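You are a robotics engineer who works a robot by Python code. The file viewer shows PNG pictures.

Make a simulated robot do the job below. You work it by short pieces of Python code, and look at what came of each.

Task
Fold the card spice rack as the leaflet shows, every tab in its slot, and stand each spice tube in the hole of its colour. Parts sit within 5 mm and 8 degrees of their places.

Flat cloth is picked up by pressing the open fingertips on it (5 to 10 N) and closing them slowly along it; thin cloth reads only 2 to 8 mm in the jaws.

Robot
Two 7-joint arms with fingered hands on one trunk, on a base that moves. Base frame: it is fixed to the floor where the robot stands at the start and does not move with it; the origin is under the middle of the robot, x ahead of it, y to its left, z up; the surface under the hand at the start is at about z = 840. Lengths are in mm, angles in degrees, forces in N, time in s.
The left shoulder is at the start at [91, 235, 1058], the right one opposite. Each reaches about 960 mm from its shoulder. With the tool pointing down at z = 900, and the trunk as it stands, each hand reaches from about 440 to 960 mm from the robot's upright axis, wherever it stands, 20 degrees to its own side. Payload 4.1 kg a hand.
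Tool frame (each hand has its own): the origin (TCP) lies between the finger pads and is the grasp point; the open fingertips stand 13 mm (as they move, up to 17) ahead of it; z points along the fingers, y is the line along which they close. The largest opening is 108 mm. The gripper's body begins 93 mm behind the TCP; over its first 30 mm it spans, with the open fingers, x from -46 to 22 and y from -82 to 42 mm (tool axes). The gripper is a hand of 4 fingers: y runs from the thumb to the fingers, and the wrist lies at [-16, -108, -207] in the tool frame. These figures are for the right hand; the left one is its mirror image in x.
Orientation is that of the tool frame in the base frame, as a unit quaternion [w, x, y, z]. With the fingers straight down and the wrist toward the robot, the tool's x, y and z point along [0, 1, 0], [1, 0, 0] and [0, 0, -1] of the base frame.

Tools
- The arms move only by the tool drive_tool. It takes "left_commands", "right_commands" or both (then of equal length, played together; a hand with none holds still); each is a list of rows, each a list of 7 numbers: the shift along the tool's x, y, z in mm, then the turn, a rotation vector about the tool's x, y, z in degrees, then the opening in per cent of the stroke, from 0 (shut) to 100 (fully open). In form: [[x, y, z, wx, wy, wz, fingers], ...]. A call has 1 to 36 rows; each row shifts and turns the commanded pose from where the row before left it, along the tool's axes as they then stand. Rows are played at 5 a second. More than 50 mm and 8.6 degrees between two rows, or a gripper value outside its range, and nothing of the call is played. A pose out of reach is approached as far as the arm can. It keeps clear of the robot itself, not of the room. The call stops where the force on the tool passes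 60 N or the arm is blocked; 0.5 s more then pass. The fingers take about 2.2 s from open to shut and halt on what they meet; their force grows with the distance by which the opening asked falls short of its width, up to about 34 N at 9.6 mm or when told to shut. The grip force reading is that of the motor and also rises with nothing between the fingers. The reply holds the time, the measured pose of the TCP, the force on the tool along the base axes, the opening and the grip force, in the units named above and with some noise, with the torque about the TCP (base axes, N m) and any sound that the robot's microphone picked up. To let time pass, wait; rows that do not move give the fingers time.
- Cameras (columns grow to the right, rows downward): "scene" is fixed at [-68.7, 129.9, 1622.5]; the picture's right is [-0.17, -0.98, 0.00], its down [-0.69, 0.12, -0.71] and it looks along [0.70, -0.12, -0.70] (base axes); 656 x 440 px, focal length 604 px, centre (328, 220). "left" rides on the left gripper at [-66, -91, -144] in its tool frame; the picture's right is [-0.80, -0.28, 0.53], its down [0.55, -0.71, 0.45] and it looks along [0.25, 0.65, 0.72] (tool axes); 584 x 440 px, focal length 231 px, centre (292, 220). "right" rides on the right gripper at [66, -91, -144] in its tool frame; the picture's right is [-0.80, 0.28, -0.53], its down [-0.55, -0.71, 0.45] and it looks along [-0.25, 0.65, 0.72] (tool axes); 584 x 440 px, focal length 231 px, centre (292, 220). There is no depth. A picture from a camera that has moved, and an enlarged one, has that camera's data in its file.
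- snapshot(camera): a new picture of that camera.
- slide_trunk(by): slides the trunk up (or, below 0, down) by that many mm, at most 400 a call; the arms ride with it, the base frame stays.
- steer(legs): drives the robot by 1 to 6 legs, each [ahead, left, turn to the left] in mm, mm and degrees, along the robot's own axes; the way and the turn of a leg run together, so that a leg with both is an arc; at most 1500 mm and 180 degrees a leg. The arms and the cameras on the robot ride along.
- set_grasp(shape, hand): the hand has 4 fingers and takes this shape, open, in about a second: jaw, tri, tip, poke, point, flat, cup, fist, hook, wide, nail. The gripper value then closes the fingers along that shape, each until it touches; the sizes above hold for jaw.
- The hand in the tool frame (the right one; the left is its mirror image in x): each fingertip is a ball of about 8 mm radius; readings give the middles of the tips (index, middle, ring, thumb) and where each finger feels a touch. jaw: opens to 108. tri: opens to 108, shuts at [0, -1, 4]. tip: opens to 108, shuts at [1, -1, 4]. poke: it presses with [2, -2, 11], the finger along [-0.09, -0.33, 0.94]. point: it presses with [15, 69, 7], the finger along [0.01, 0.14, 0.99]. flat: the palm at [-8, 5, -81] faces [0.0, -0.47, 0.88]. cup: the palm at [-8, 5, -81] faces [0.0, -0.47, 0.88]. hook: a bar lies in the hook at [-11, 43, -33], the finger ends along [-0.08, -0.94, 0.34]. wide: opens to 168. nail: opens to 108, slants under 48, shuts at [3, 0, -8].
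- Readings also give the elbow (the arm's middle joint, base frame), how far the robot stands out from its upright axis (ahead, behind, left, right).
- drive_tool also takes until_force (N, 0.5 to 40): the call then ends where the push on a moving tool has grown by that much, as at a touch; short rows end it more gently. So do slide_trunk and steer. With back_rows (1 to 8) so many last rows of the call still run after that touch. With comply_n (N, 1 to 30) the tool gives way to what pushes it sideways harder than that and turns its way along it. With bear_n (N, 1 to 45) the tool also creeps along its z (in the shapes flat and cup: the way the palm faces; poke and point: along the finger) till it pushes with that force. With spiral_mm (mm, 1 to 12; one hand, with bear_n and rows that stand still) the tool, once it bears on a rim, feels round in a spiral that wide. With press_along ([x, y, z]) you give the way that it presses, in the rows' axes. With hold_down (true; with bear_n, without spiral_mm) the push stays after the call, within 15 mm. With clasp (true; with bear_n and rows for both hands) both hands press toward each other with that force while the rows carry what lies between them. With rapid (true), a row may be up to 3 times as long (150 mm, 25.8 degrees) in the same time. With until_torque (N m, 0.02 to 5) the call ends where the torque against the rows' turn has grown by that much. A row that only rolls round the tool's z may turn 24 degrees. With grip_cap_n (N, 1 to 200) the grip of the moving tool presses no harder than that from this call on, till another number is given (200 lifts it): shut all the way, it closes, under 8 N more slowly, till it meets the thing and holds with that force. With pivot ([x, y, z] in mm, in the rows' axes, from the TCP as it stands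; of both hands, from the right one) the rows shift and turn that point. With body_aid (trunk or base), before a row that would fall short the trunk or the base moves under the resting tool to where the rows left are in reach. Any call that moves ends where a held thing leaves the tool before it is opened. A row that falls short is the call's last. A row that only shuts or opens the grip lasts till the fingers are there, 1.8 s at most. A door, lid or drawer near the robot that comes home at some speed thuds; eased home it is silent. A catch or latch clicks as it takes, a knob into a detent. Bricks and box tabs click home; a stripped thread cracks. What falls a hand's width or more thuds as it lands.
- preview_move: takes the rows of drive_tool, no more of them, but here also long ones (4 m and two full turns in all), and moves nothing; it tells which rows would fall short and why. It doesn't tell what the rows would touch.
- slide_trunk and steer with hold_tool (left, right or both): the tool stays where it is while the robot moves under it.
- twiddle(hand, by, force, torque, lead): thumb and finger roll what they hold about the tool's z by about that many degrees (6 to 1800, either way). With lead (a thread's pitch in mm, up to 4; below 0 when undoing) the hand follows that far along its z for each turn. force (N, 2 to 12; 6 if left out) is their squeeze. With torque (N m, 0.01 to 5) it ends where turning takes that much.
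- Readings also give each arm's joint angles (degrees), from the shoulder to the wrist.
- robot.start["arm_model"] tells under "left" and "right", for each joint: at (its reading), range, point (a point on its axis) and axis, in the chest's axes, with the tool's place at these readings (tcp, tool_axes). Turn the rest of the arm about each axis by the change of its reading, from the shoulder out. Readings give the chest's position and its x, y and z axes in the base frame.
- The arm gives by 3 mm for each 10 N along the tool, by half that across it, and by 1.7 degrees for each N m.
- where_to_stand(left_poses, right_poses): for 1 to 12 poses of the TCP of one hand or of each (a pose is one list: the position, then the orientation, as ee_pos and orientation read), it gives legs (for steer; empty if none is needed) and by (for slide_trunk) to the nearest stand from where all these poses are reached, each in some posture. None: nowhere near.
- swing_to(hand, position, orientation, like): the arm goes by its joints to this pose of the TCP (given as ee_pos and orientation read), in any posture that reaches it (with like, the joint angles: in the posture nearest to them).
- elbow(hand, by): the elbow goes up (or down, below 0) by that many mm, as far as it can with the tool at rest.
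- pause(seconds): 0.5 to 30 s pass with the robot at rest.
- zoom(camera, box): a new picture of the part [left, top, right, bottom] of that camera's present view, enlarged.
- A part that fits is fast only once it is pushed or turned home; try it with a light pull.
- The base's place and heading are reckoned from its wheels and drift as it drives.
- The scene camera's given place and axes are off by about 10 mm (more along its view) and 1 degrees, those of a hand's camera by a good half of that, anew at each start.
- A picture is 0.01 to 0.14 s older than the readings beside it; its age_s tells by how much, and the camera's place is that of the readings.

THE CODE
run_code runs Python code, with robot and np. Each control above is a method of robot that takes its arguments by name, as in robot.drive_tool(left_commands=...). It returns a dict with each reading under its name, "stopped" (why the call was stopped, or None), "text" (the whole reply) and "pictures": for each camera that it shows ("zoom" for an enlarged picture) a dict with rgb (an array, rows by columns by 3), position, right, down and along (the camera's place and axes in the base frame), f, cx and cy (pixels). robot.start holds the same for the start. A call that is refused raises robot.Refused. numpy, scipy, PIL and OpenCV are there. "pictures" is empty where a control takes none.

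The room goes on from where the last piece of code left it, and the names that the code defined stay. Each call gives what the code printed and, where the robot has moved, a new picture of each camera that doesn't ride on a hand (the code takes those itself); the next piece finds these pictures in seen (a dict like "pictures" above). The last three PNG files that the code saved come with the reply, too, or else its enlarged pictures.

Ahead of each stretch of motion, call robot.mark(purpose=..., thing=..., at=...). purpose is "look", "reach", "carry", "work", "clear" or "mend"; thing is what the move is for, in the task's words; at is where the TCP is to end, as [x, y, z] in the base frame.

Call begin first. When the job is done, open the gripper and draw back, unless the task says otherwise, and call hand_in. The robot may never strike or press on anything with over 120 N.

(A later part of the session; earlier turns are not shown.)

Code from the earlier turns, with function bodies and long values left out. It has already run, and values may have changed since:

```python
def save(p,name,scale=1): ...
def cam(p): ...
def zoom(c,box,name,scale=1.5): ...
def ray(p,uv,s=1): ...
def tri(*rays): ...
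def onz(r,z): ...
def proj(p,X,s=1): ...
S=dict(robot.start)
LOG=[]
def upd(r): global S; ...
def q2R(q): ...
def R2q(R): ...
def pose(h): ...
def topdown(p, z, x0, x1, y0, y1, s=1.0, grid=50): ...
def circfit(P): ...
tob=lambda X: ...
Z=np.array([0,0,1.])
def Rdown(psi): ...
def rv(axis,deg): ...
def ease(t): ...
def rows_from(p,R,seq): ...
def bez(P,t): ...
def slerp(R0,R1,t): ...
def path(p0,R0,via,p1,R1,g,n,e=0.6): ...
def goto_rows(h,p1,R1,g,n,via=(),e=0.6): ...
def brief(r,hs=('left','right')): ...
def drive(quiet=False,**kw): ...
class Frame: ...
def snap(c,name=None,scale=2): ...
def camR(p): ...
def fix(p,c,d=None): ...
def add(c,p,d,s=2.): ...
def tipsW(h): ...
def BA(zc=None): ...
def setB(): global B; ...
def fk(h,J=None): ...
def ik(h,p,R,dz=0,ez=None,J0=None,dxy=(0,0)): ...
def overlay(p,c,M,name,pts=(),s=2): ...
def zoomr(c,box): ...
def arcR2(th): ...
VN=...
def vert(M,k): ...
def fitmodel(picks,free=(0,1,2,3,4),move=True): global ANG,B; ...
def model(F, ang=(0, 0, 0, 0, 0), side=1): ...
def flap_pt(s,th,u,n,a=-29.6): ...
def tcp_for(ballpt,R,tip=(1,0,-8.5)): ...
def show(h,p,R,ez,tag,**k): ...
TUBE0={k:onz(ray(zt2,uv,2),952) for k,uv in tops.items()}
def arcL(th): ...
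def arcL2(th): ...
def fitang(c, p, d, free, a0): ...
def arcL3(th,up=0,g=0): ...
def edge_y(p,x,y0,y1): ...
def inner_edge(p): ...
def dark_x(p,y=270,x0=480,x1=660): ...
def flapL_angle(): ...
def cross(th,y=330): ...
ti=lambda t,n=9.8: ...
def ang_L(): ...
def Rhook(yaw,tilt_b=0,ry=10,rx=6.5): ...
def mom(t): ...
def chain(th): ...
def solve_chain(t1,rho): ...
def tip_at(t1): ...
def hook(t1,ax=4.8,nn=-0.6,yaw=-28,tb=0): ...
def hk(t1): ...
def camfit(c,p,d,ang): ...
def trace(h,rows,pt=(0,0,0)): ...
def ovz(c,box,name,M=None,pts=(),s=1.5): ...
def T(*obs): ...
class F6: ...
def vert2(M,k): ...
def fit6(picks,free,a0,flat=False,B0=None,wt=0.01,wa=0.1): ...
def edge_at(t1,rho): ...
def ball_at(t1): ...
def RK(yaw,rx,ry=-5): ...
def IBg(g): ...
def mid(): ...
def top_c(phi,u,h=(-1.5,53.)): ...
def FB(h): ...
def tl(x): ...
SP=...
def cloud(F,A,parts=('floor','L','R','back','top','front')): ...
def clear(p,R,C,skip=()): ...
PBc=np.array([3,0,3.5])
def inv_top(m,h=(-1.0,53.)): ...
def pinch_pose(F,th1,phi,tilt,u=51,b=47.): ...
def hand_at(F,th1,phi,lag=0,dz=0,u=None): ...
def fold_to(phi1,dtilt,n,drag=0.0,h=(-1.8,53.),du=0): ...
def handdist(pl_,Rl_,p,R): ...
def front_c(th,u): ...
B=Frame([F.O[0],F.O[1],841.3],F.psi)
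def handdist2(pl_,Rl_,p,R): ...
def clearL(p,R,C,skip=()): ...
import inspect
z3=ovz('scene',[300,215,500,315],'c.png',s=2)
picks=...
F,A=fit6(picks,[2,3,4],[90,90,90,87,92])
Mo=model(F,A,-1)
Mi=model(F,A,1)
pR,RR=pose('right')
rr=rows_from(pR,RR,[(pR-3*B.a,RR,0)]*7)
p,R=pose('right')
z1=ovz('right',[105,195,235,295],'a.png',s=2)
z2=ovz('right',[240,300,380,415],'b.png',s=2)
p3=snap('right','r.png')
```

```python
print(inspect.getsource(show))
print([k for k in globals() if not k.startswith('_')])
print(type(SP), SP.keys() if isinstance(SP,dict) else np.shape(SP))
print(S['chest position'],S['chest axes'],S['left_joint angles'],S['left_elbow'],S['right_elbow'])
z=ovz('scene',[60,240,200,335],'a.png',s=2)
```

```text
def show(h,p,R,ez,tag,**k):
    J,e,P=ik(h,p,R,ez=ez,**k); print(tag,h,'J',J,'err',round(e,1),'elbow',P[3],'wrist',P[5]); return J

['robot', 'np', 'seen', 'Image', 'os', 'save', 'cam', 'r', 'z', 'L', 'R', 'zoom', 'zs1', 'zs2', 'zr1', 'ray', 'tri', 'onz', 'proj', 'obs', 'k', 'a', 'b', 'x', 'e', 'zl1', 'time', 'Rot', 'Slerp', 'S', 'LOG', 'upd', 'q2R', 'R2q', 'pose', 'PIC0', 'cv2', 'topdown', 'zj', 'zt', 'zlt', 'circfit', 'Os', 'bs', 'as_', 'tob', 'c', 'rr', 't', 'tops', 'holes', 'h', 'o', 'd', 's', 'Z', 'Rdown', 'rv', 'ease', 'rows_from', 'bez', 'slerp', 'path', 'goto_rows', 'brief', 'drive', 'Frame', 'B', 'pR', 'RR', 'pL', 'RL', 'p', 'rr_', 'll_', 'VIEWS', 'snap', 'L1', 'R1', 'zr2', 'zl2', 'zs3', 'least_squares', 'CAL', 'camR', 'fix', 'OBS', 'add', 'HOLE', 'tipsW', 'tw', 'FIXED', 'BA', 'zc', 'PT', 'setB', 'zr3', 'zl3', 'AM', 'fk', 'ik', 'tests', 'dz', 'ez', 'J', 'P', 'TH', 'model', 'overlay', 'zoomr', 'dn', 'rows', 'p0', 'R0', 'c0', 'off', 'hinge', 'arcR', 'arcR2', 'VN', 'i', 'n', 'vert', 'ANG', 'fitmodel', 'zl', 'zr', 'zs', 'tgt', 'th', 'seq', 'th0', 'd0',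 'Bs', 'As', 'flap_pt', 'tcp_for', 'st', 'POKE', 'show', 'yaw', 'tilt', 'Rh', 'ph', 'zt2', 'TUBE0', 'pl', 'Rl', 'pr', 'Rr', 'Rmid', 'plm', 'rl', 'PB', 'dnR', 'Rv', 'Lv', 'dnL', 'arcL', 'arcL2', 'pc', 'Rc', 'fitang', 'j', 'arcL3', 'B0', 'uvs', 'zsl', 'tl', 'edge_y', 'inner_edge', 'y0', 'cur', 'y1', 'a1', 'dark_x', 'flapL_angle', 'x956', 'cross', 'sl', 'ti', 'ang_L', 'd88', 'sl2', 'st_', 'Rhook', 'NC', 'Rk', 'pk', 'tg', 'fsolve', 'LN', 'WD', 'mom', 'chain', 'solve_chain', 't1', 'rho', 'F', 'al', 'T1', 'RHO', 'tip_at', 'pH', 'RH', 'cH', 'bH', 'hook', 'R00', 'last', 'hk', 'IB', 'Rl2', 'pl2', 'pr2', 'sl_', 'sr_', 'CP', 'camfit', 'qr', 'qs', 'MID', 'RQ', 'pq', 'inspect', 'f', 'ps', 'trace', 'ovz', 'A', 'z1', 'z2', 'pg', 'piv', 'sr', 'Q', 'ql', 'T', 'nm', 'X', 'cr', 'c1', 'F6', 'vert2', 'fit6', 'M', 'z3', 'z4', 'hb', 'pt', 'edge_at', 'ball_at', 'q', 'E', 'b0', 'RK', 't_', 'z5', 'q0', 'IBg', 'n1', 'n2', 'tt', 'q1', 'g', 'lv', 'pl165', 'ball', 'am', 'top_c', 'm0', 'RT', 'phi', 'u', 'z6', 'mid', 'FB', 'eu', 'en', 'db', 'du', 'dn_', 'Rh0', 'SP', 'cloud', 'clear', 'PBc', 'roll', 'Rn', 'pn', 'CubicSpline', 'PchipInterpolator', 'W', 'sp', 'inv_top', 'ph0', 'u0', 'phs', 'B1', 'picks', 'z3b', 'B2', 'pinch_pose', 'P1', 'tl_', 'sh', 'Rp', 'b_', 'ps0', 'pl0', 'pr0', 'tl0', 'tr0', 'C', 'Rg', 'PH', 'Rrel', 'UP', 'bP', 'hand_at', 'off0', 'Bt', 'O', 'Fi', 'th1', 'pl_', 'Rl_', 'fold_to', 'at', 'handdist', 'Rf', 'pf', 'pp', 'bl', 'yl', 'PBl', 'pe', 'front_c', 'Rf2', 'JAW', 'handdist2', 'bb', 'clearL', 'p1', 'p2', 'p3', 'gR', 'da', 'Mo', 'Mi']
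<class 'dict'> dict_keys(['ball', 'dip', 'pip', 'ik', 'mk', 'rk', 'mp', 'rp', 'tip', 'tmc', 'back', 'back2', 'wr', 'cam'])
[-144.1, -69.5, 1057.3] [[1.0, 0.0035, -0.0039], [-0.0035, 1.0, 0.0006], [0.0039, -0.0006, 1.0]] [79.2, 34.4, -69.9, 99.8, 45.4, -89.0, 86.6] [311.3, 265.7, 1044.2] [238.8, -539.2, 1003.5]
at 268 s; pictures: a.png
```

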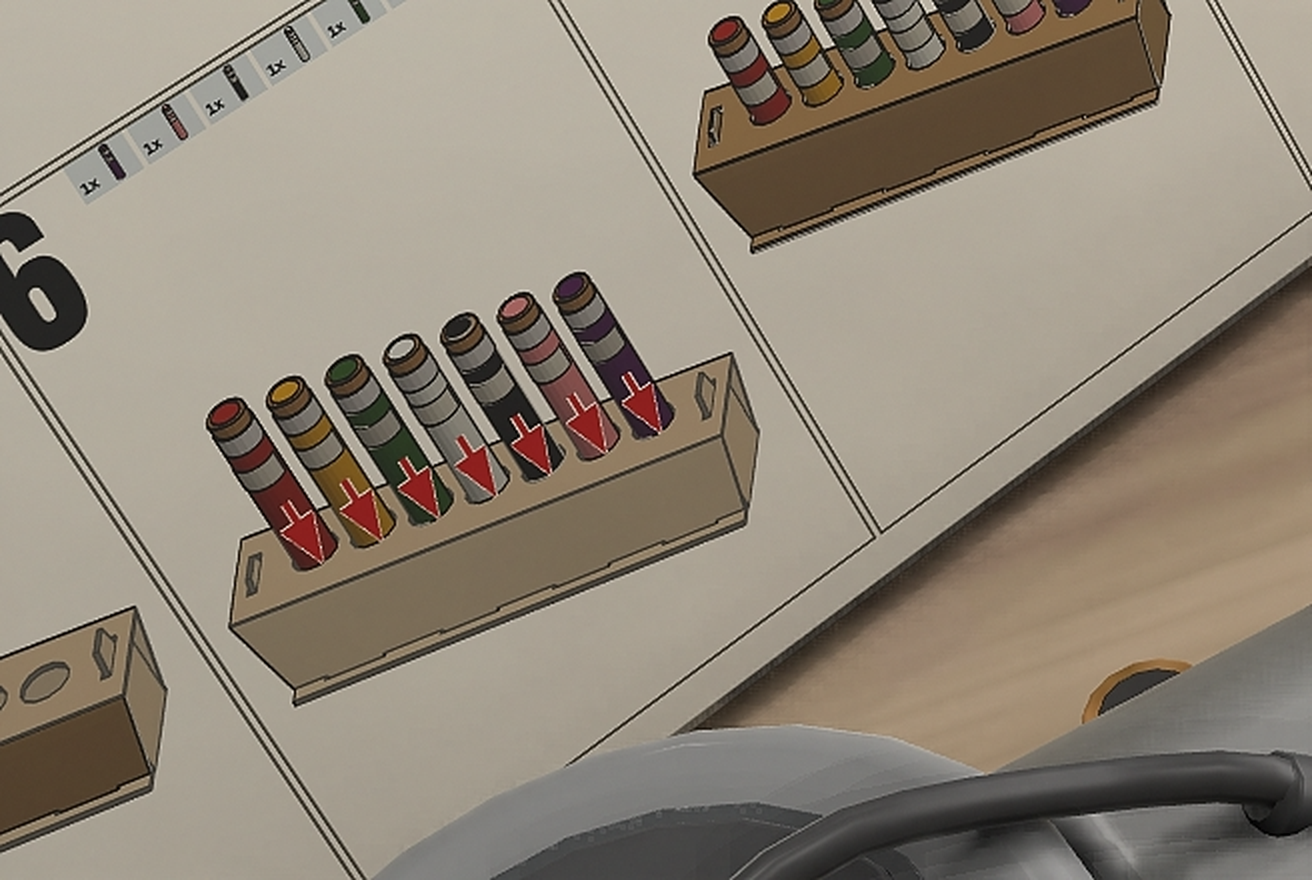

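```python
print(len(LOG), type(LOG[0]) if len(LOG) else None)
print(TUBE0)
B=Frame([611.5,-101.5,841.3],12.1)
for psi in (15,5,-5):
  for nm in ('white','black','green','pink'):
    for z in (940,1060):
        show('left',np.r_[TUBE0[nm][:2],z],Rdown(psi),1120,f'{nm} psi{psi} z{z}')
for psi in (12,0):
  for b in (93,-93):
    for z in (100,160,220):
        show('left',B.w(-30,b,z),Rdown(psi),1120,f'rack b{b} psi{psi} z{z}')
```

```text
0 None
{'black': array([461.2, 235.9, 952. ]), 'yellow': array([471.7, 196.9, 952. ]), 'purple': array([481.9, 158.1, 952. ]), 'white': array([492.3, 119.2, 952. ]), 'green': array([422.8, 204.6, 952. ]), 'red': array([433.1, 165.8, 952. ]), 'pink': array([443.7, 126.9, 952. ])}
white psi15 z940 left J [ 81.8  62.2 -71.  123.3  59.1 -89.5  93.8] err 0.0 elbow [ 231.5  413.3 1120. ] wrist [ 383.6  106.9 1147. ]
white psi15 z1060 left J [  81.8   56.8  -49.   116.9   66.3 -107.    83. ] err 0.0 elbow [ 251.5  387.8 1120. ] wrist [ 383.6  106.9 1267. ]
black psi15 z940 left J [ 71.9  79.2 -64.  129.1  60.  -82.2  84.1] err 0.0 elbow [ 139.3  491.2 1120. ] wrist [ 352.5  223.6 1147. ]
black psi15 z1060 left J [  72.8   73.5  -41.6  122.6   70.9 -100.2   74.3] err 0.0 elbow [ 166.9  472.7 1120. ] wrist [ 352.5  223.6 1267. ]
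green psi15 z940 left J [ 72.2  78.5 -63.1 136.9  60.1 -87.3  91. ] err 0.0 elbow [ 143.3  488.7 1120. ] wrist [ 314.2  192.3 1147. ]
green psi15 z1060 left J [  73.2   72.4  -39.3  130.2   73.6 -105.2   81.7] err 0.0 elbow [ 172.3  468.8 1120. ] wrist [ 314.2  192.3 1267. ]
pink psi15 z940 left J [ 79.9  66.2 -68.7 132.8  59.8 -92.7  98.1] err 0.0 elbow [ 212.2  434.  1120. ] wrist [ 335.   114.6 1147. ]
pink psi15 z1060 left J [  80.    60.4  -45.3  126.3   70.5 -110.4   88.2] err 0.0 elbow [ 235.2  408.8 1120. ] wrist [ 335.   114.6 1267. ]
white psi5 z940 left J [ 80.7  64.7 -70.4 123.8  59.3 -82.2  84.1] err 0.0 elbow [ 219.6  426.4 1120. ] wrist [ 383.1  125.9 1147. ]
white psi5 z1060 left J [  80.7   59.2  -48.1  117.5   68.2 -100.1   73.7] err 0.0 elbow [ 240.8  402.  1120. ] wrist [ 383.1  125.9 1267. ]
black psi5 z940 left J [ 69.9  81.3 -62.2 128.7  61.8 -74.8  73.5] err 0.0 elbow [ 125.5  499.2 1120. ] wrist [ 352.   242.6 1147. ]
black psi5 z1060 left J [ 71.1  75.7 -40.  122.2  73.8 -93.5  64.2] err 0.0 elbow [ 153.7  481.9 1120. ] wrist [ 352.   242.7 1267. ]
green psi5 z940 left J [ 70.   81.  -61.3 136.6  60.8 -79.5  80.5] err 0.0 elbow [ 127.1  498.2 1120. ] wrist [ 313.7  211.4 1147. ]
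green psi5 z1060 left J [ 71.3  75.  -37.6 130.   75.7 -97.9  71.6] err 0.0 elbow [ 156.9  479.8 1120. ] wrist [ 313.7  211.4 1267. ]
pink psi5 z940 left J [ 78.5  68.9 -68.  133.2  59.5 -85.2  88.2] err 0.0 elbow [ 198.1  447.4 1120. ] wrist [ 334.5  133.7 1147. ]
pink psi5 z1060 left J [  78.7   63.1  -44.3  126.8   71.8 -103.1   78.6] err 0.0 elbow [ 222.3  423.4 1120. ] wrist [ 334.5  133.7 1267. ]
white psi-5 z940 left J [ 79.7  66.9 -69.6 123.6  61.  -75.   73.7] err 0.0 elbow [ 208.7  437.5 1120. ] wrist [ 385.9  144.8 1147. ]
white psi-5 z1060 left J [ 79.7  61.4 -47.1 117.3  71.1 -93.6  63.9] err 0.0 elbow [ 230.8  414.  1120. ] wrist [ 385.9  144.8 1267. ]
black psi-5 z940 left J [ 68.1  83.  -60.3 127.6  65.3 -68.1  61.9] err 0.0 elbow [ 114.2  505.1 1120. ] wrist [ 354.8  261.5 1147. ]
black psi-5 z1060 left J [ 69.6  77.4 -38.4 121.1  77.8 -87.4  53.6] err 0.0 elbow [ 142.9  488.9 1120. ] wrist [ 354.8  261.5 1267. ]
green psi-5 z940 left J [ 67.8  83.1 -59.2 135.7  63.4 -72.1  69.3] err 0.0 elbow [ 113.2  505.6 1120. ] wrist [ 316.5  230.2 1147. ]
green psi-5 z1060 left J [ 69.5  77.1 -36.  129.   78.8 -91.1  61. ] err 0.0 elbow [ 143.5  488.5 1120. ] wrist [ 316.5  230.2 1267. ]
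pink psi-5 z940 left J [ 77.1  71.4 -67.  132.9  60.7 -77.6  77.6] err 0.0 elbow [ 184.9  458.9 1120. ] wrist [ 337.4  152.6 1147. ]
pink psi-5 z1060 left J [ 77.5  65.5 -43.2 126.5  74.2 -96.1  68.5] err 0.0 elbow [ 210.1  436.1 1120. ] wrist [ 337.4  152.6 1267. ]
rack b93 psi12 z100 left J [ 89.4  41.  -75.1 101.7  58.9 -88.2  91.8] err 0.0 elbow [ 304.7  284.5 1120. ] wrist [ 453.5  -23.4 1148.3]
rack b93 psi12 z160 left J [ 89.   39.2 -64.7  99.1  59.6 -96.6  85.6] err 0.0 elbow [ 307.9  274.5 1120. ] wrist [ 453.5  -23.4 1208.3]
rack b93 psi12 z220 left J [  89.2   35.5  -54.    94.7   58.  -105.3   78.9] err 0.0 elbow [ 313.8  252.6 1120. ] wrist [ 453.5  -23.4 1268.3]
rack b-93 psi12 z100 left J [ 97.9  12.7 -77.6  67.3  60.8 -85.1  87.8] err 0.0 elbow [ 317.3   88.5 1120. ] wrist [ 492.5 -205.3 1148.3]
rack b-93 psi12 z160 left J [ 97.7  10.3 -65.   62.9  54.7 -93.2  80.2] err 0.0 elbow [ 314.1   73.9 1120. ] wrist [ 492.5 -205.3 1208.3]
rack b-93 psi12 z220 left J [  98.3    4.3  -48.5   54.4   42.5 -100.6   69.5] err 0.0 elbow [ 303.8   38.5 1120. ] wrist [ 492.5 -205.3 1268.3]
rack b93 psi0 z100 left J [ 88.5  43.9 -74.8 103.3  59.5 -80.3  80.9] err 0.0 elbow [ 297.8  303.4 1120. ] wrist [ 454.5   -0.6 1148.3]
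rack b93 psi0 z160 left J [ 88.1  42.1 -64.2 100.8  61.3 -88.9  75. ] err 0.0 elbow [ 301.5  293.7 1120. ] wrist [ 454.5   -0.6 1208.3]
rack b93 psi0 z220 left J [ 88.3  38.4 -53.5  96.5  60.9 -98.   68.7] err 0.0 elbow [ 308.5  272.4 1120. ] wrist [ 454.5   -0.6 1268.3]
rack b-93 psi0 z100 left J [ 96.8  16.2 -77.2  71.7  61.2 -78.5  78.6] err 0.0 elbow [ 321.3  113.1 1120. ] wrist [ 493.5 -182.5 1148.3]
rack b-93 psi0 z160 left J [ 96.5  14.  -65.1  67.8  56.9 -87.   71.3] err 0.0 elbow [ 319.3   99.5 1120. ] wrist [ 493.5 -182.5 1208.3]
rack b-93 psi0 z220 left J [ 97.    8.7 -50.2  60.6  48.1 -95.3  62. ] err 0.0 elbow [ 312.5   67.6 1120. ] wrist [ 493.5 -182.5 1268.3]
at 268 s; pictures: none, as the robot has not moved
```

```python
print(SP)
pR,RR=pose('right'); camo=np.array([66,-91,-144.]); along=np.array([-0.25,0.65,0.72])
print('cam now',B.l(pR+RR@camo),'look',[(RR@along)@v for v in (B.a,B.b,Z)], 'wrist',B.l(pR+RR@np.array([-16,-108,-207.])))
for P_ in [(-100,-190,90),(-110,-220,90),(-120,-230,70)]:
    p=B.w(*P_)
    for yaw in (0,10):
        R=rv(Z,yaw)@RR
        print(P_,yaw,'cam',B.l(p+R@camo),'wrist',B.l(p+R@np.array([-16,-108,-207.])))
        show('right',p,R,1000,'park')
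        print('  d',[handdist(B.w(-30,-93,z),Rdown(8),p,R) for z in (100,160)])
```

```text
{'ball': ([3, 0, 3.5], 8), 'dip': ([5, 8, -17], 9), 'pip': ([8, 21, -38], 9), 'ik': (array([ 12.2,  35.4, -81.5]), 12), 'mk': (array([ -7.6,  41.7, -85.9]), 12), 'rk': (array([-27.2,  36.2, -93. ]), 12), 'mp': (array([ -7.3,  39.7, -26.5]), 10), 'rp': (array([-25.3,  37.7, -34.5]), 10), 'tip': ([5, -24, -29], 10), 'tmc': ([5, -50, -59], 13), 'back': ([-12, -5, -105], 36), 'back2': ([-14, -45, -135], 36), 'wr': ([-16, -108, -207], 50), 'cam': ([66, -91, -144], 22)}
cam now [-199.7  -29.4  163.1] look [np.float64(0.9043430139818721), np.float64(0.160754916885053), np.float64(-0.3996518106545541)] wrist [-207.8 -129.   194.6]
(-100, -190, 90) 0 cam [-252.6 -198.2  190.1] wrist [-260.7 -297.8  221.6]
park right J [  51.7   71.8  -43.3   95.   -92.8   32.5 -171. ] err 16.3 elbow [ 142.6 -630.3 1029.3] wrist [ 403.9 -428.8 1064.3]
  d [(np.float64(47.958328131865), 'cam', 'ik'), (np.float64(87.1124809539215), 'tmc', 'ik')]
(-100, -190, 90) 10 cam [-248.9 -224.6  190.1] wrist [-239.5 -324.1  221.6]
park right J [  56.4   74.   -50.4   96.3  -91.8   29.3 -171. ] err 43.8 elbow [ 144.2 -631.1 1051.5] wrist [ 400.6 -421.  1066.1]
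  d [(np.float64(48.460734658272514), 'cam', 'ik'), (np.float64(87.1080224409008), 'tmc', 'ik')]
(-110, -220, 90) 0 cam [-262.6 -228.2  190.1] wrist [-270.7 -327.8  221.6]
park right J [  49.4   74.9  -42.1   95.6  -92.3   31.6 -171. ] err 24.0 elbow [ 124.3 -641.6 1035.5] wrist [ 394.  -450.6 1065. ]
  d [(np.float64(65.64610592415869), 'cam', 'ik'), (np.float64(111.88023347850228), 'cam', 'ik')]
(-110, -220, 90) 10 cam [-258.9 -254.6  190.1] wrist [-249.5 -354.1  221.6]
park right J [  54.1   77.   -49.    97.   -91.6   28.7 -171. ] err 51.6 elbow [ 126.  -642.  1056.4] wrist [ 390.9 -442.4 1066.4]
  d [(np.float64(66.01086248300345), 'cam', 'ik'), (np.float64(112.12962981027465), 'cam', 'ik')]
(-120, -230, 70) 0 cam [-272.6 -238.2  170.1] wrist [-280.7 -337.8  201.6]
park right J [  47.9   76.9  -44.5   96.8  -92.3   27.8 -171. ] err 26.3 elbow [ 112.1 -648.3 1038.5] wrist [ 384.6 -459.  1045.3]
  d [(np.float64(85.74303679842832), 'cam', 'ik'), (np.float64(133.6009873348109), 'cam', 'ik')]
(-120, -230, 70) 10 cam [-268.9 -264.6  170.1] wrist [-259.5 -364.1  201.6]
park right J [  53.9   79.3  -53.2   98.3  -91.8   24.1 -171. ] err 53.5 elbow [ 115.1 -647.9 1063.2] wrist [ 381.4 -450.7 1046.2]
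  d [(np.float64(85.96388662185936), 'cam', 'ik'), (np.float64(133.7588453325666), 'cam', 'ik')]
at 268 s; pictures: none, as the robot has not moved
```

```python
def campic(h,p,R):
    s=1 if h=='right' else -1
    return dict(position=p+R@np.array([66*s,-91,-144.]),right=R@np.array([-0.8,0.28*s,-0.53*s]),down=R@np.array([-0.55*s,-0.71,0.45]),along=R@np.array([-0.25*s,0.65,0.72]),f=231,cx=292,cy=220)
HB=[93.3-31.1*i for i in range(7)]
res=[]
for a_ in (-60,-85,-110):
 for b_ in (-190,-220):
  for z_ in (85,110):
   for yaw in (0,-10,-20):
    for rl_ in (0,10):
      p=B.w(a_,b_,z_); R=rv(B.a,rl_)@rv(Z,yaw)@RR
      q=campic('right',p,R); uv=np.array([proj(q,B.w(-30,b,55),1) for b in (93,-93)])
      if uv[:,0].min()<15 or uv[:,1].min()<15: continue
      d=min(handdist(B.w(-30,-93,z),Rdown(8),p,R)[0] for z in (100,160))
      if d<45: continue
      J,e,P=ik('right',p,R,ez=1000)
      if e>0.5 or J[6]<-165: continue
      res.append((a_,b_,z_,yaw,rl_,round(d),np.round(uv.ravel()),np.round(J),np.round(B.l(q['position']))))
for x in res: print(*x)
```

```text
-85 -190 85 -10 0 47 [ 53. 132. 210. 216.] [  49.   67.  -35.   94. -104.   38. -162.] [-237. -172.  185.]
-110 -190 85 -10 0 49 [ 78. 132. 221. 209.] [  45.   69.  -33.   99. -105.   38. -160.] [-262. -172.  185.]
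-110 -190 85 -10 10 60 [ 82. 174. 222. 223.] [  44.   71.  -36.   96.  -93.   30. -164.] [-262. -189.  187.]
-110 -190 85 -20 10 60 [ 26. 178. 205. 223.] [  44.   70.  -32.  103. -116.   39. -136.] [-256. -164.  191.]
at 268 s; pictures: none, as the robot has not moved
```

```python
pL,RL=pose('left'); pR,RR=pose('right')
RT=Rdown(8); PC=np.array([-1,-1,4.])
hov=np.r_[TUBE0['pink'][:2],1000]-RT@PC*[1,1,0]
sl=[(pL,RL,82)]*2+path(pL,RL,[pL+Z*95,pL+Z*125+np.array([-20,20,0])],hov,RT,82,13)
pP=B.w(-110,-190,85); RP=rv(B.a,10)@rv(Z,-10)@RR
sr=[(pR,RR,0)]*2+path(pR,RR,[pR+Z*45],pP+Z*5,RP,0,13)
rl=rows_from(pL,RL,sl); rr=rows_from(pR,RR,sr)
for (p,R,g),(p2_,R2,_) in zip(sl,sr):
    tp=[p+R@np.array(t) for t in ([-9,52,8],[10,52,8],[28,52,4],[5,-52,6])]
    dt=min(np.linalg.norm([max(0,np.linalg.norm(t[:2]-T_[:2])-10),max(0,t[2]-952)])-8 for t in tp for T_ in TUBE0.values())
    print(np.round(B.l(p)),np.round(p[2]),round(dt),np.round(B.l(p2_)),round(handdist(p,R,p2_,R2)[0]))
pv=robot.preview_move(left_commands=rl,right_commands=rr); print(pv['text'])
```

```text
[-24.  63.  45.] 886.0 150 [-47. -21.  63.] 33
[-24.  63.  45.] 886.0 150 [-47. -21.  63.] 33
[-24.  63.  56.] 897.0 150 [-47. -21.  67.] 37
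[-25.  64.  71.] 913.0 150 [-48. -23.  71.] 44
[-26.  66.  88.] 930.0 148 [-49. -26.  77.] 54
[-28.  70. 106.] 947.0 144 [-51. -32.  82.] 66
[-32.  77. 122.] 963.0 137 [-55. -42.  87.] 81
[-38.  89. 136.] 977.0 127 [-60. -55.  91.] 101
[-46. 105. 147.] 988.0 115 [-66. -72.  93.] 127
[-56. 127. 154.] 995.0 100 [-74. -92.  95.] 160
[-68. 153. 159.] 1000.0 79 [ -82. -114.   95.] 200
[-81. 182. 161.] 1002.0 57 [ -90. -137.   94.] 245
[-94. 212. 161.] 1002.0 42 [ -98. -158.   93.] 291
[-106.  239.  160.] 1001.0 34 [-105. -176.   91.] 333
[-115.  259.  159.] 1000.0 32 [-110. -190.   90.] 364
every row is in reach
left fingertips at the last pose, as now bent (base frame): [[484.0, 124.0, 997.0], [479.0, 141.0, 998.0], [476.0, 158.0, 1002.0], [407.0, 126.0, 1000.0]]
right fingertips at the last pose, as now bent (base frame): [[546.0, -306.0, 924.0], [530.0, -343.0, 962.0], [530.0, -363.0, 961.0], [526.0, -326.0, 962.0]]
at 268 s; pictures: scene
```

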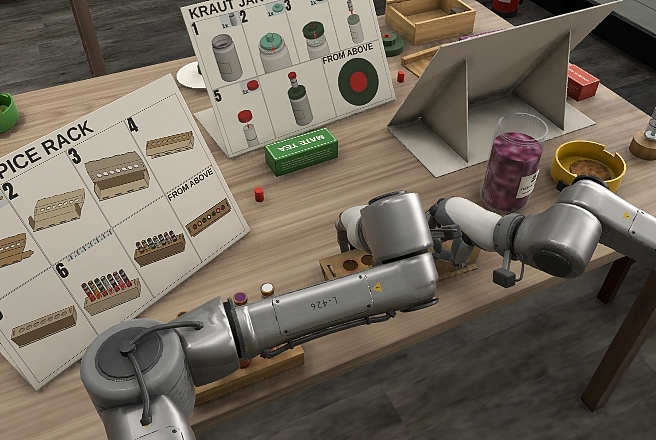

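```python
pL,RL=pose('left'); pR,RR=pose('right')
p1=B.w(-40,100,140)
sl=[(pL,RL,100)]*2+path(pL,RL,[pL+Z*75],p1,RT,100,9)
sr=[(pR,RR,0)]*2+path(pR,RR,[pR+Z*50],pP+Z*5,RP,0,9)
rl=rows_from(pL,RL,sl); rr=rows_from(pR,RR,sr)
print(np.abs(np.array(rr)).max(0))
robot.mark(purpose='clear',thing='spice rack',at=list(map(float,p1)))
r=drive(left_commands=rl,right_commands=rr)
if r['stopped'] is None:
    robot.mark(purpose='reach',thing='pink spice tube',at=list(map(float,np.r_[TUBE0['pink'][:2],943])))
    r=upd(robot.set_grasp(shape='tip',hand='left')); brief(r,['left'])
print(S['left_elbow'])
ps=snap('scene','s.png'); p3=snap('right','r.png'); p2=snap('left','l.png')
```

```text
[27.5 13.9 16.3  0.7  0.7  1.8  0. ]
t 272.4 stopped: None
  left [551.1, -13.5, 981.2] [-0.001, 0.658, 0.753, -0.001] F [0.4, 0.9, 0.1] T [-0.05, -0.03, -0.01] w 104.4 g 0.1 tips [[-9.7, 61.0, 4.3], [8.8, 61.4, 3.4], [26.3, 61.6, 0.4], [8.0, -62.1, 1.1]] J [85.9, 40.8, -62.6, 104.1, 58.2, -96.2, 83.6]
  right [544.0, -311.0, 923.6] [-0.02, 0.561, 0.773, 0.295] F [0.7, 0.8, 0.2] T [-0.02, 0.0, 0.0] w 0.0 g 0.1 tips [[1.9, -0.2, 2.9], [-9.1, -3.6, -50.9], [-27.1, -8.2, -60.3], [5.4, -4.3, -43.6]] J [46.9, 73.7, -41.0, 96.9, -91.3, 27.7, -162.1]
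  > left joints allow a turn about the tool's z of [150.0, -110.0]
  > right joints allow a turn about the tool's z of [0.0, 0.0]
t 273.3 stopped: None
  left [550.9, -13.7, 981.4] [-0.001, 0.658, 0.753, 0.0] F [0.2, -1.0, 0.2] T [0.02, -0.01, -0.01] w 104.8 g 0.1 tips [[-0.7, 60.4, 3.1], [10.0, -4.1, -45.6], [27.8, -7.8, -56.9], [8.0, -62.1, 1.1]] J [85.9, 40.8, -62.6, 104.1, 58.2, -96.3, 83.6]
[302.4, 295.2, 1100.1]
at 273 s; pictures: scene, s.png, r.png, l.png
```

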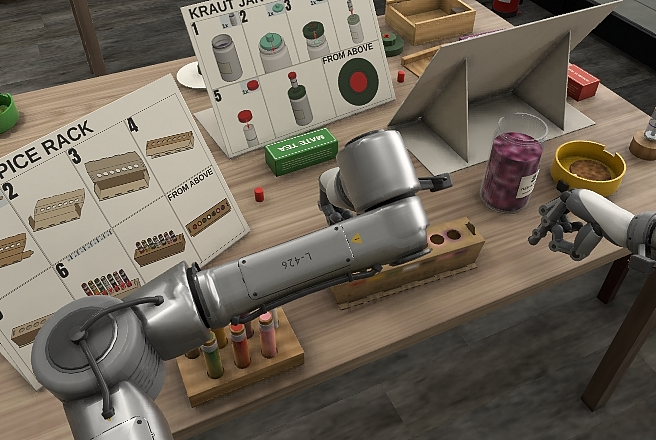

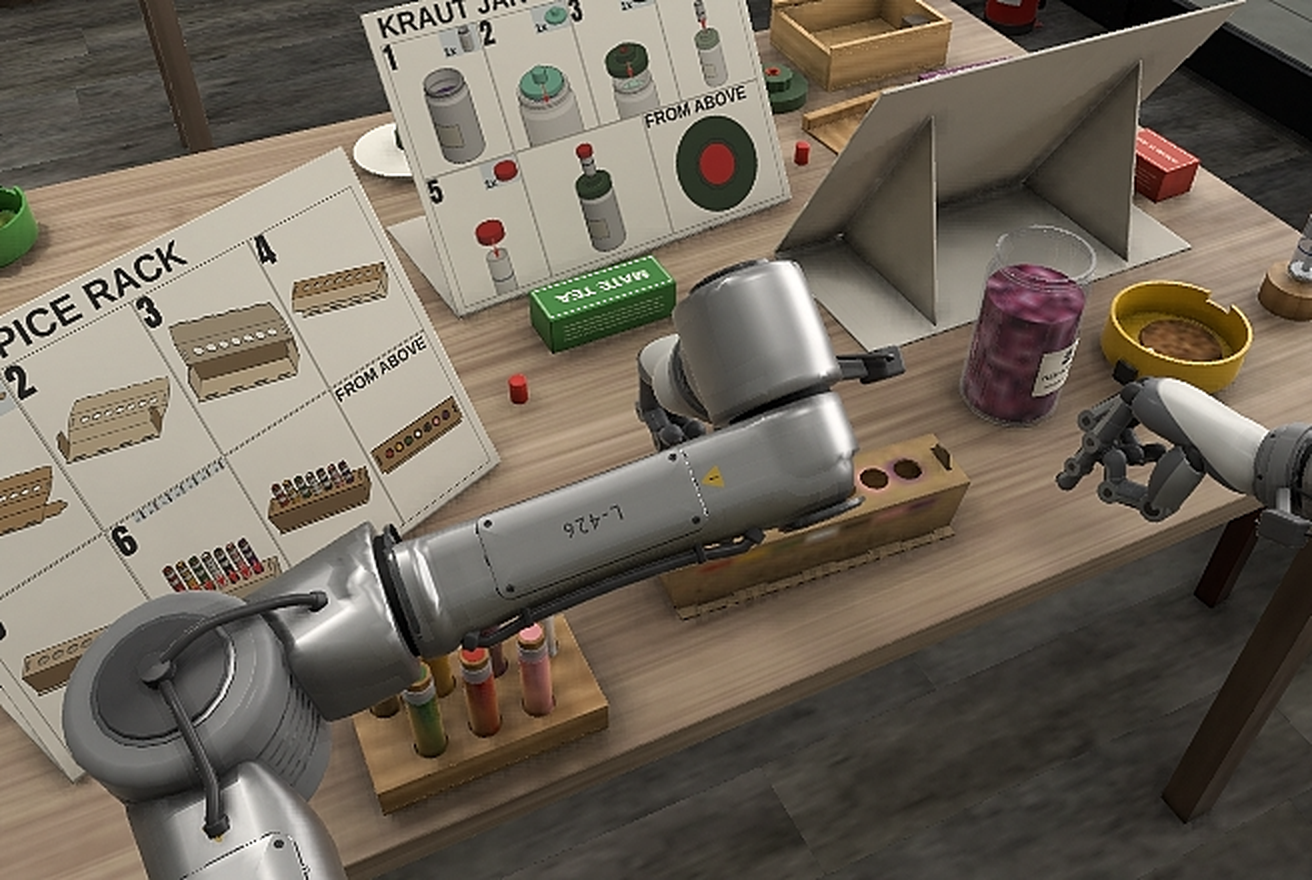

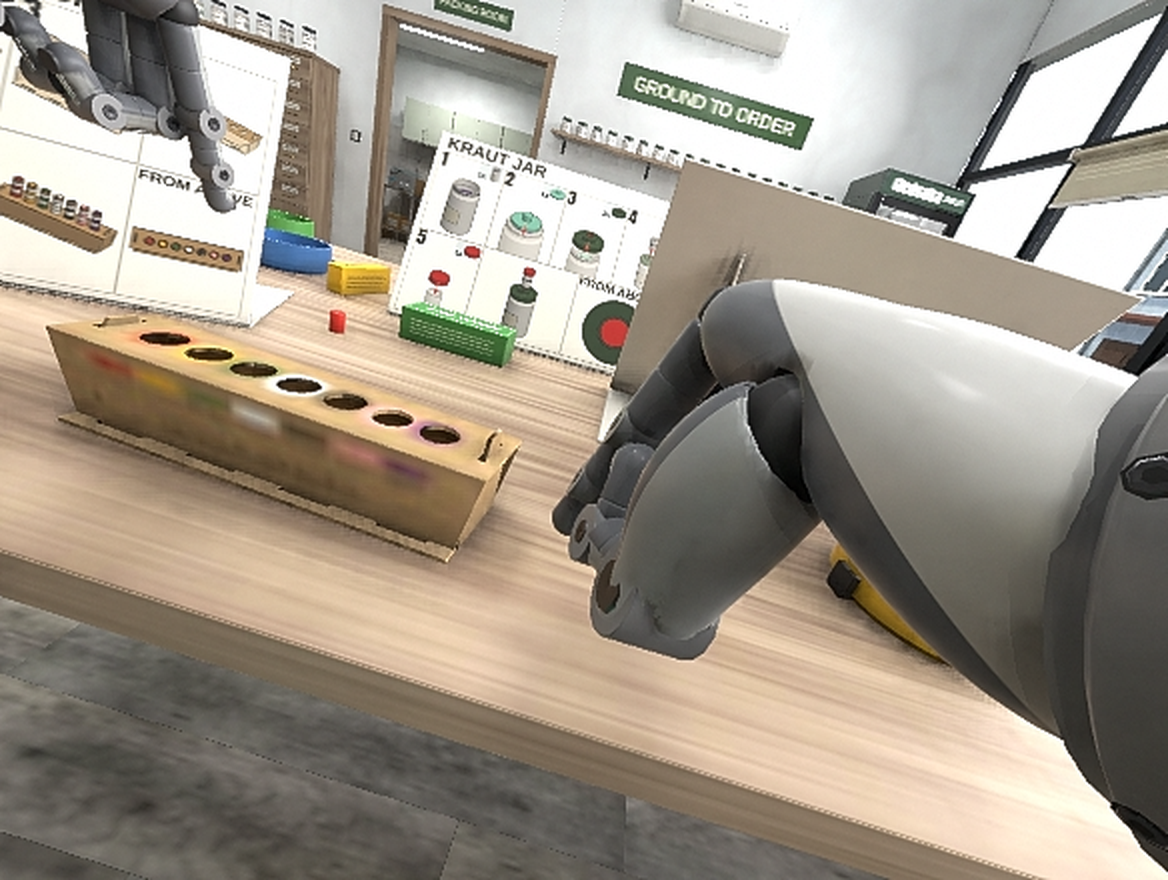

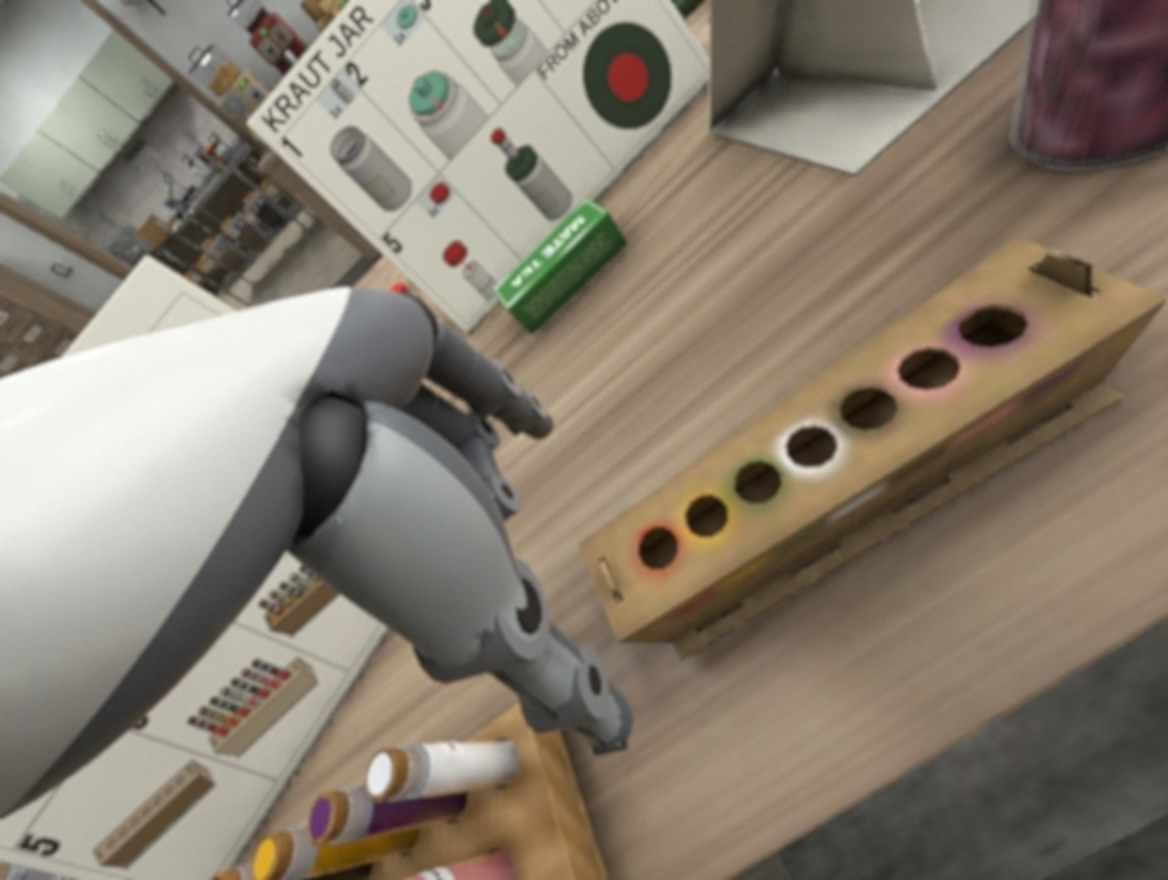

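```python
ANG=np.array([90,90,90,90,90.]); Mo=model(B,ANG,-1)
M={k:Mo[k] for k in Mo if k[0]=='h' or k in('top','floor')}
z1=ovz('scene',[320,205,500,320],'a.png',M=M,s=2)
z2=ovz('right',[15,130,275,310],'b.png',M=M,s=2)
z3=ovz('left',[280,110,584,340],'c.png',M=M,s=2)
```

```text
at 273 s; pictures: a.png, b.png, c.png
```

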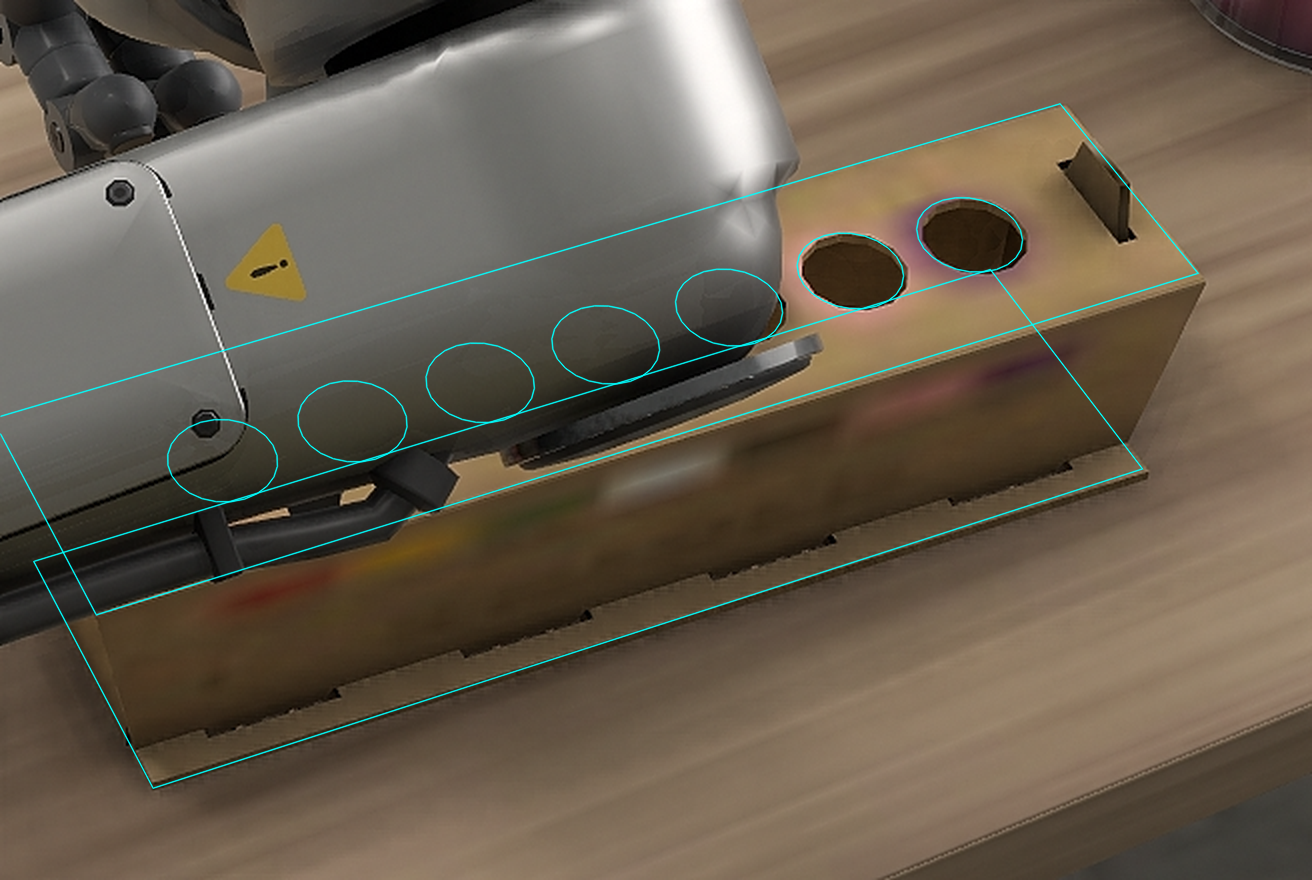

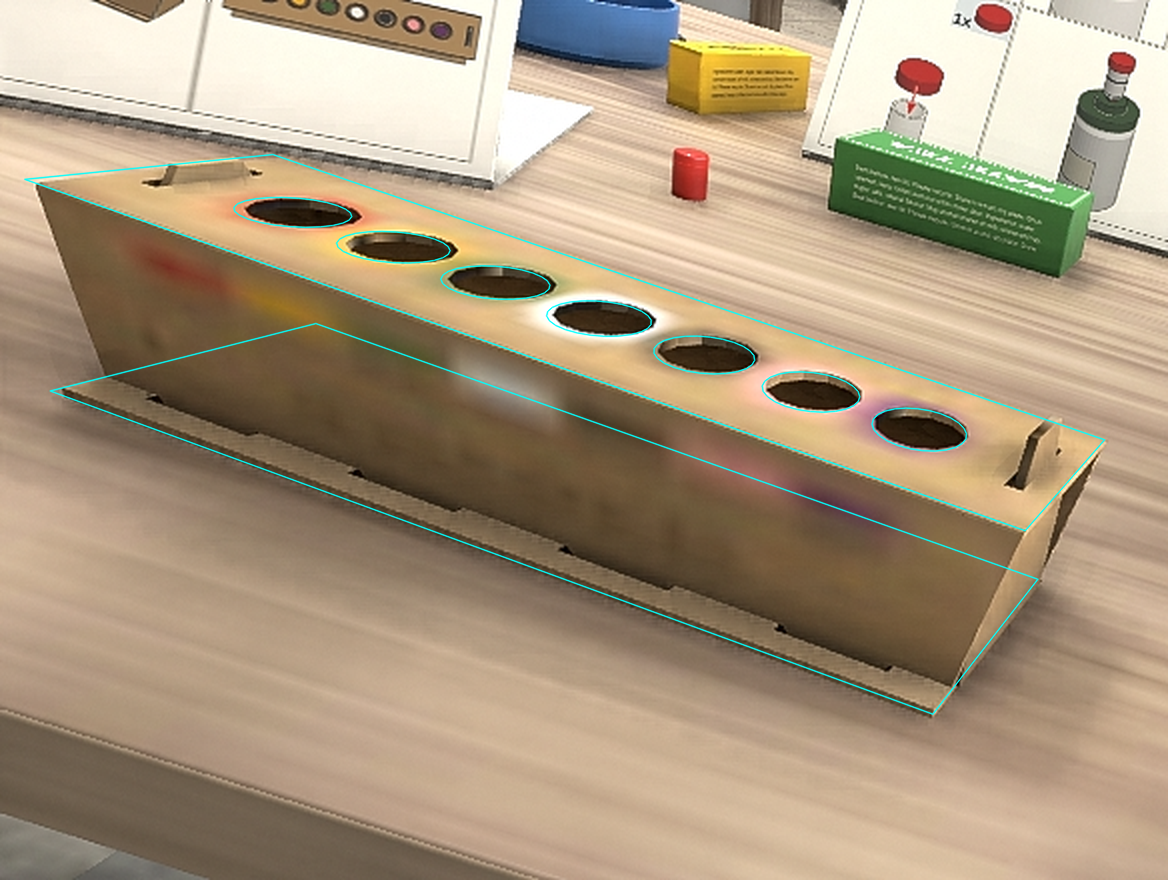

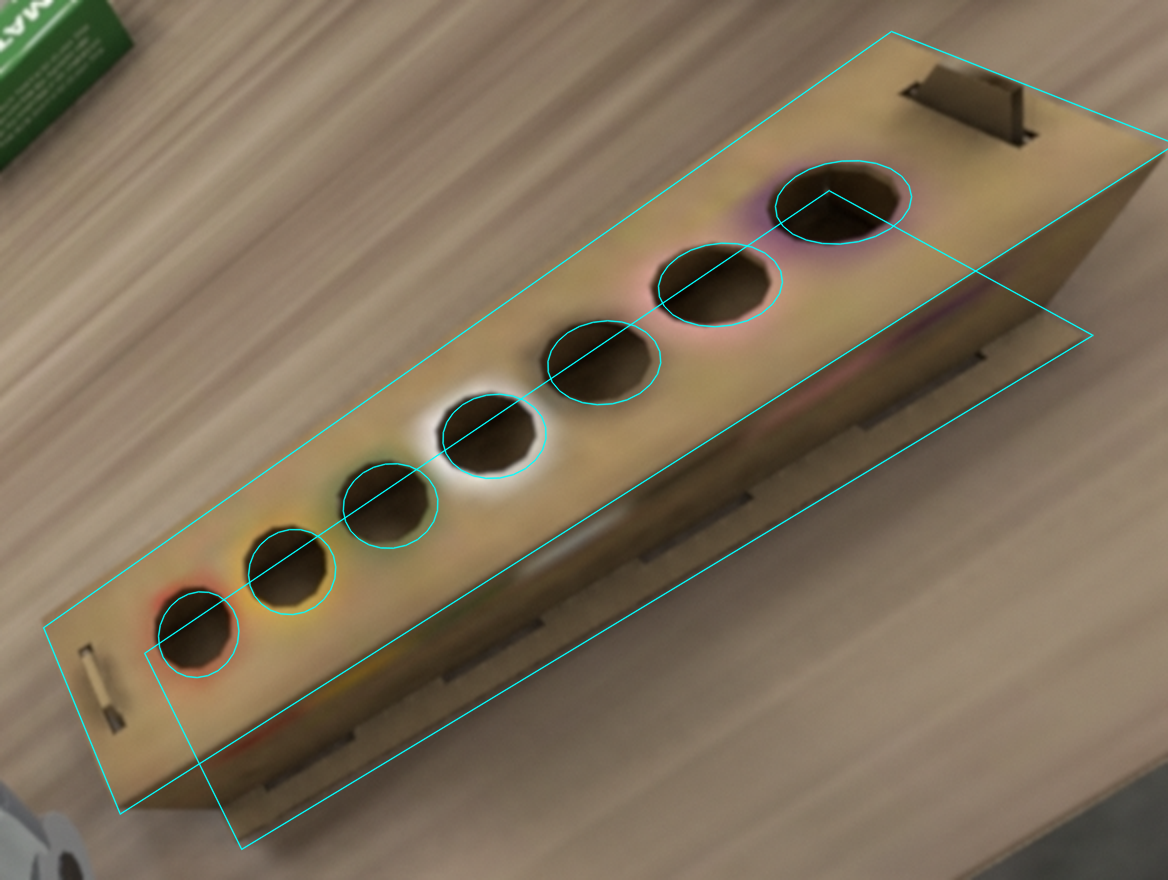

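```python
picks=[('scene',z1,{'oH5':(853,272),'oH6':(973,237),'FL':(153,783),'FR':(1146,473),'s01':(207,736),'s02':(341,695),'s11':(465,657),'s12':(592,616),'s21':(712,578),'s22':(836,541),'s31':(951,503),'s32':(1072,466)})]
F,A=fit6(picks,[],ANG,flat=True)
HL=[(193,628),(286,566),(384,502),(486,433),(596,360),(711,284),(834,203)]
HR=[(304,212),(403,247),(502,283),(604,319),(708,355),(813,392),(921,430)]
def onz2(q,uv,z,s=2):
    d=q['along']+q['right']*(uv[0]/s-q['cx'])/q['f']+q['down']*(uv[1]/s-q['cy'])/q['f']; o=np.array(q['position']); return o+d*(z-o[2])/d[2]
for nm,z,H in(('left',z3,HL),('right',z2,HR)):
    q=fix(z,nm); print(nm,[np.round(B.l(onz2(q,uv,895.8))[:2],1).tolist() for uv in H])
pts=list(TUBE0.values())
z4=ovz('scene',[165,290,315,410],'a.png',pts=pts,s=2)
z5=ovz('left',[90,335,310,440],'b.png',pts=pts,s=2)
```

```text
O [ 612.3 -102.6  841.3] psi,pitch,roll [11.6  0.   0.1] ang [90. 90. 90. 90. 90.] res [ 0.3 -0.5  0.2 -0.6  0.  -0.3  0.  -0.7 -0.2  0.3 -0.5  0.2 -0.4  0.1 -0.1  0.3  0.   0.4  0.1 -0.   0.4  0.4  0.2  0.3]
left [[-27.7, 93.7], [-27.9, 62.6], [-28.4, 31.7], [-28.3, 0.8], [-28.5, -30.5], [-28.8, -61.3], [-29.2, -92.3]]
right [[-28.1, 92.4], [-28.5, 61.2], [-29.4, 30.0], [-29.7, -1.0], [-29.7, -31.8], [-30.0, -62.6], [-30.3, -93.8]]
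at 273 s; pictures: a.png, b.png
```

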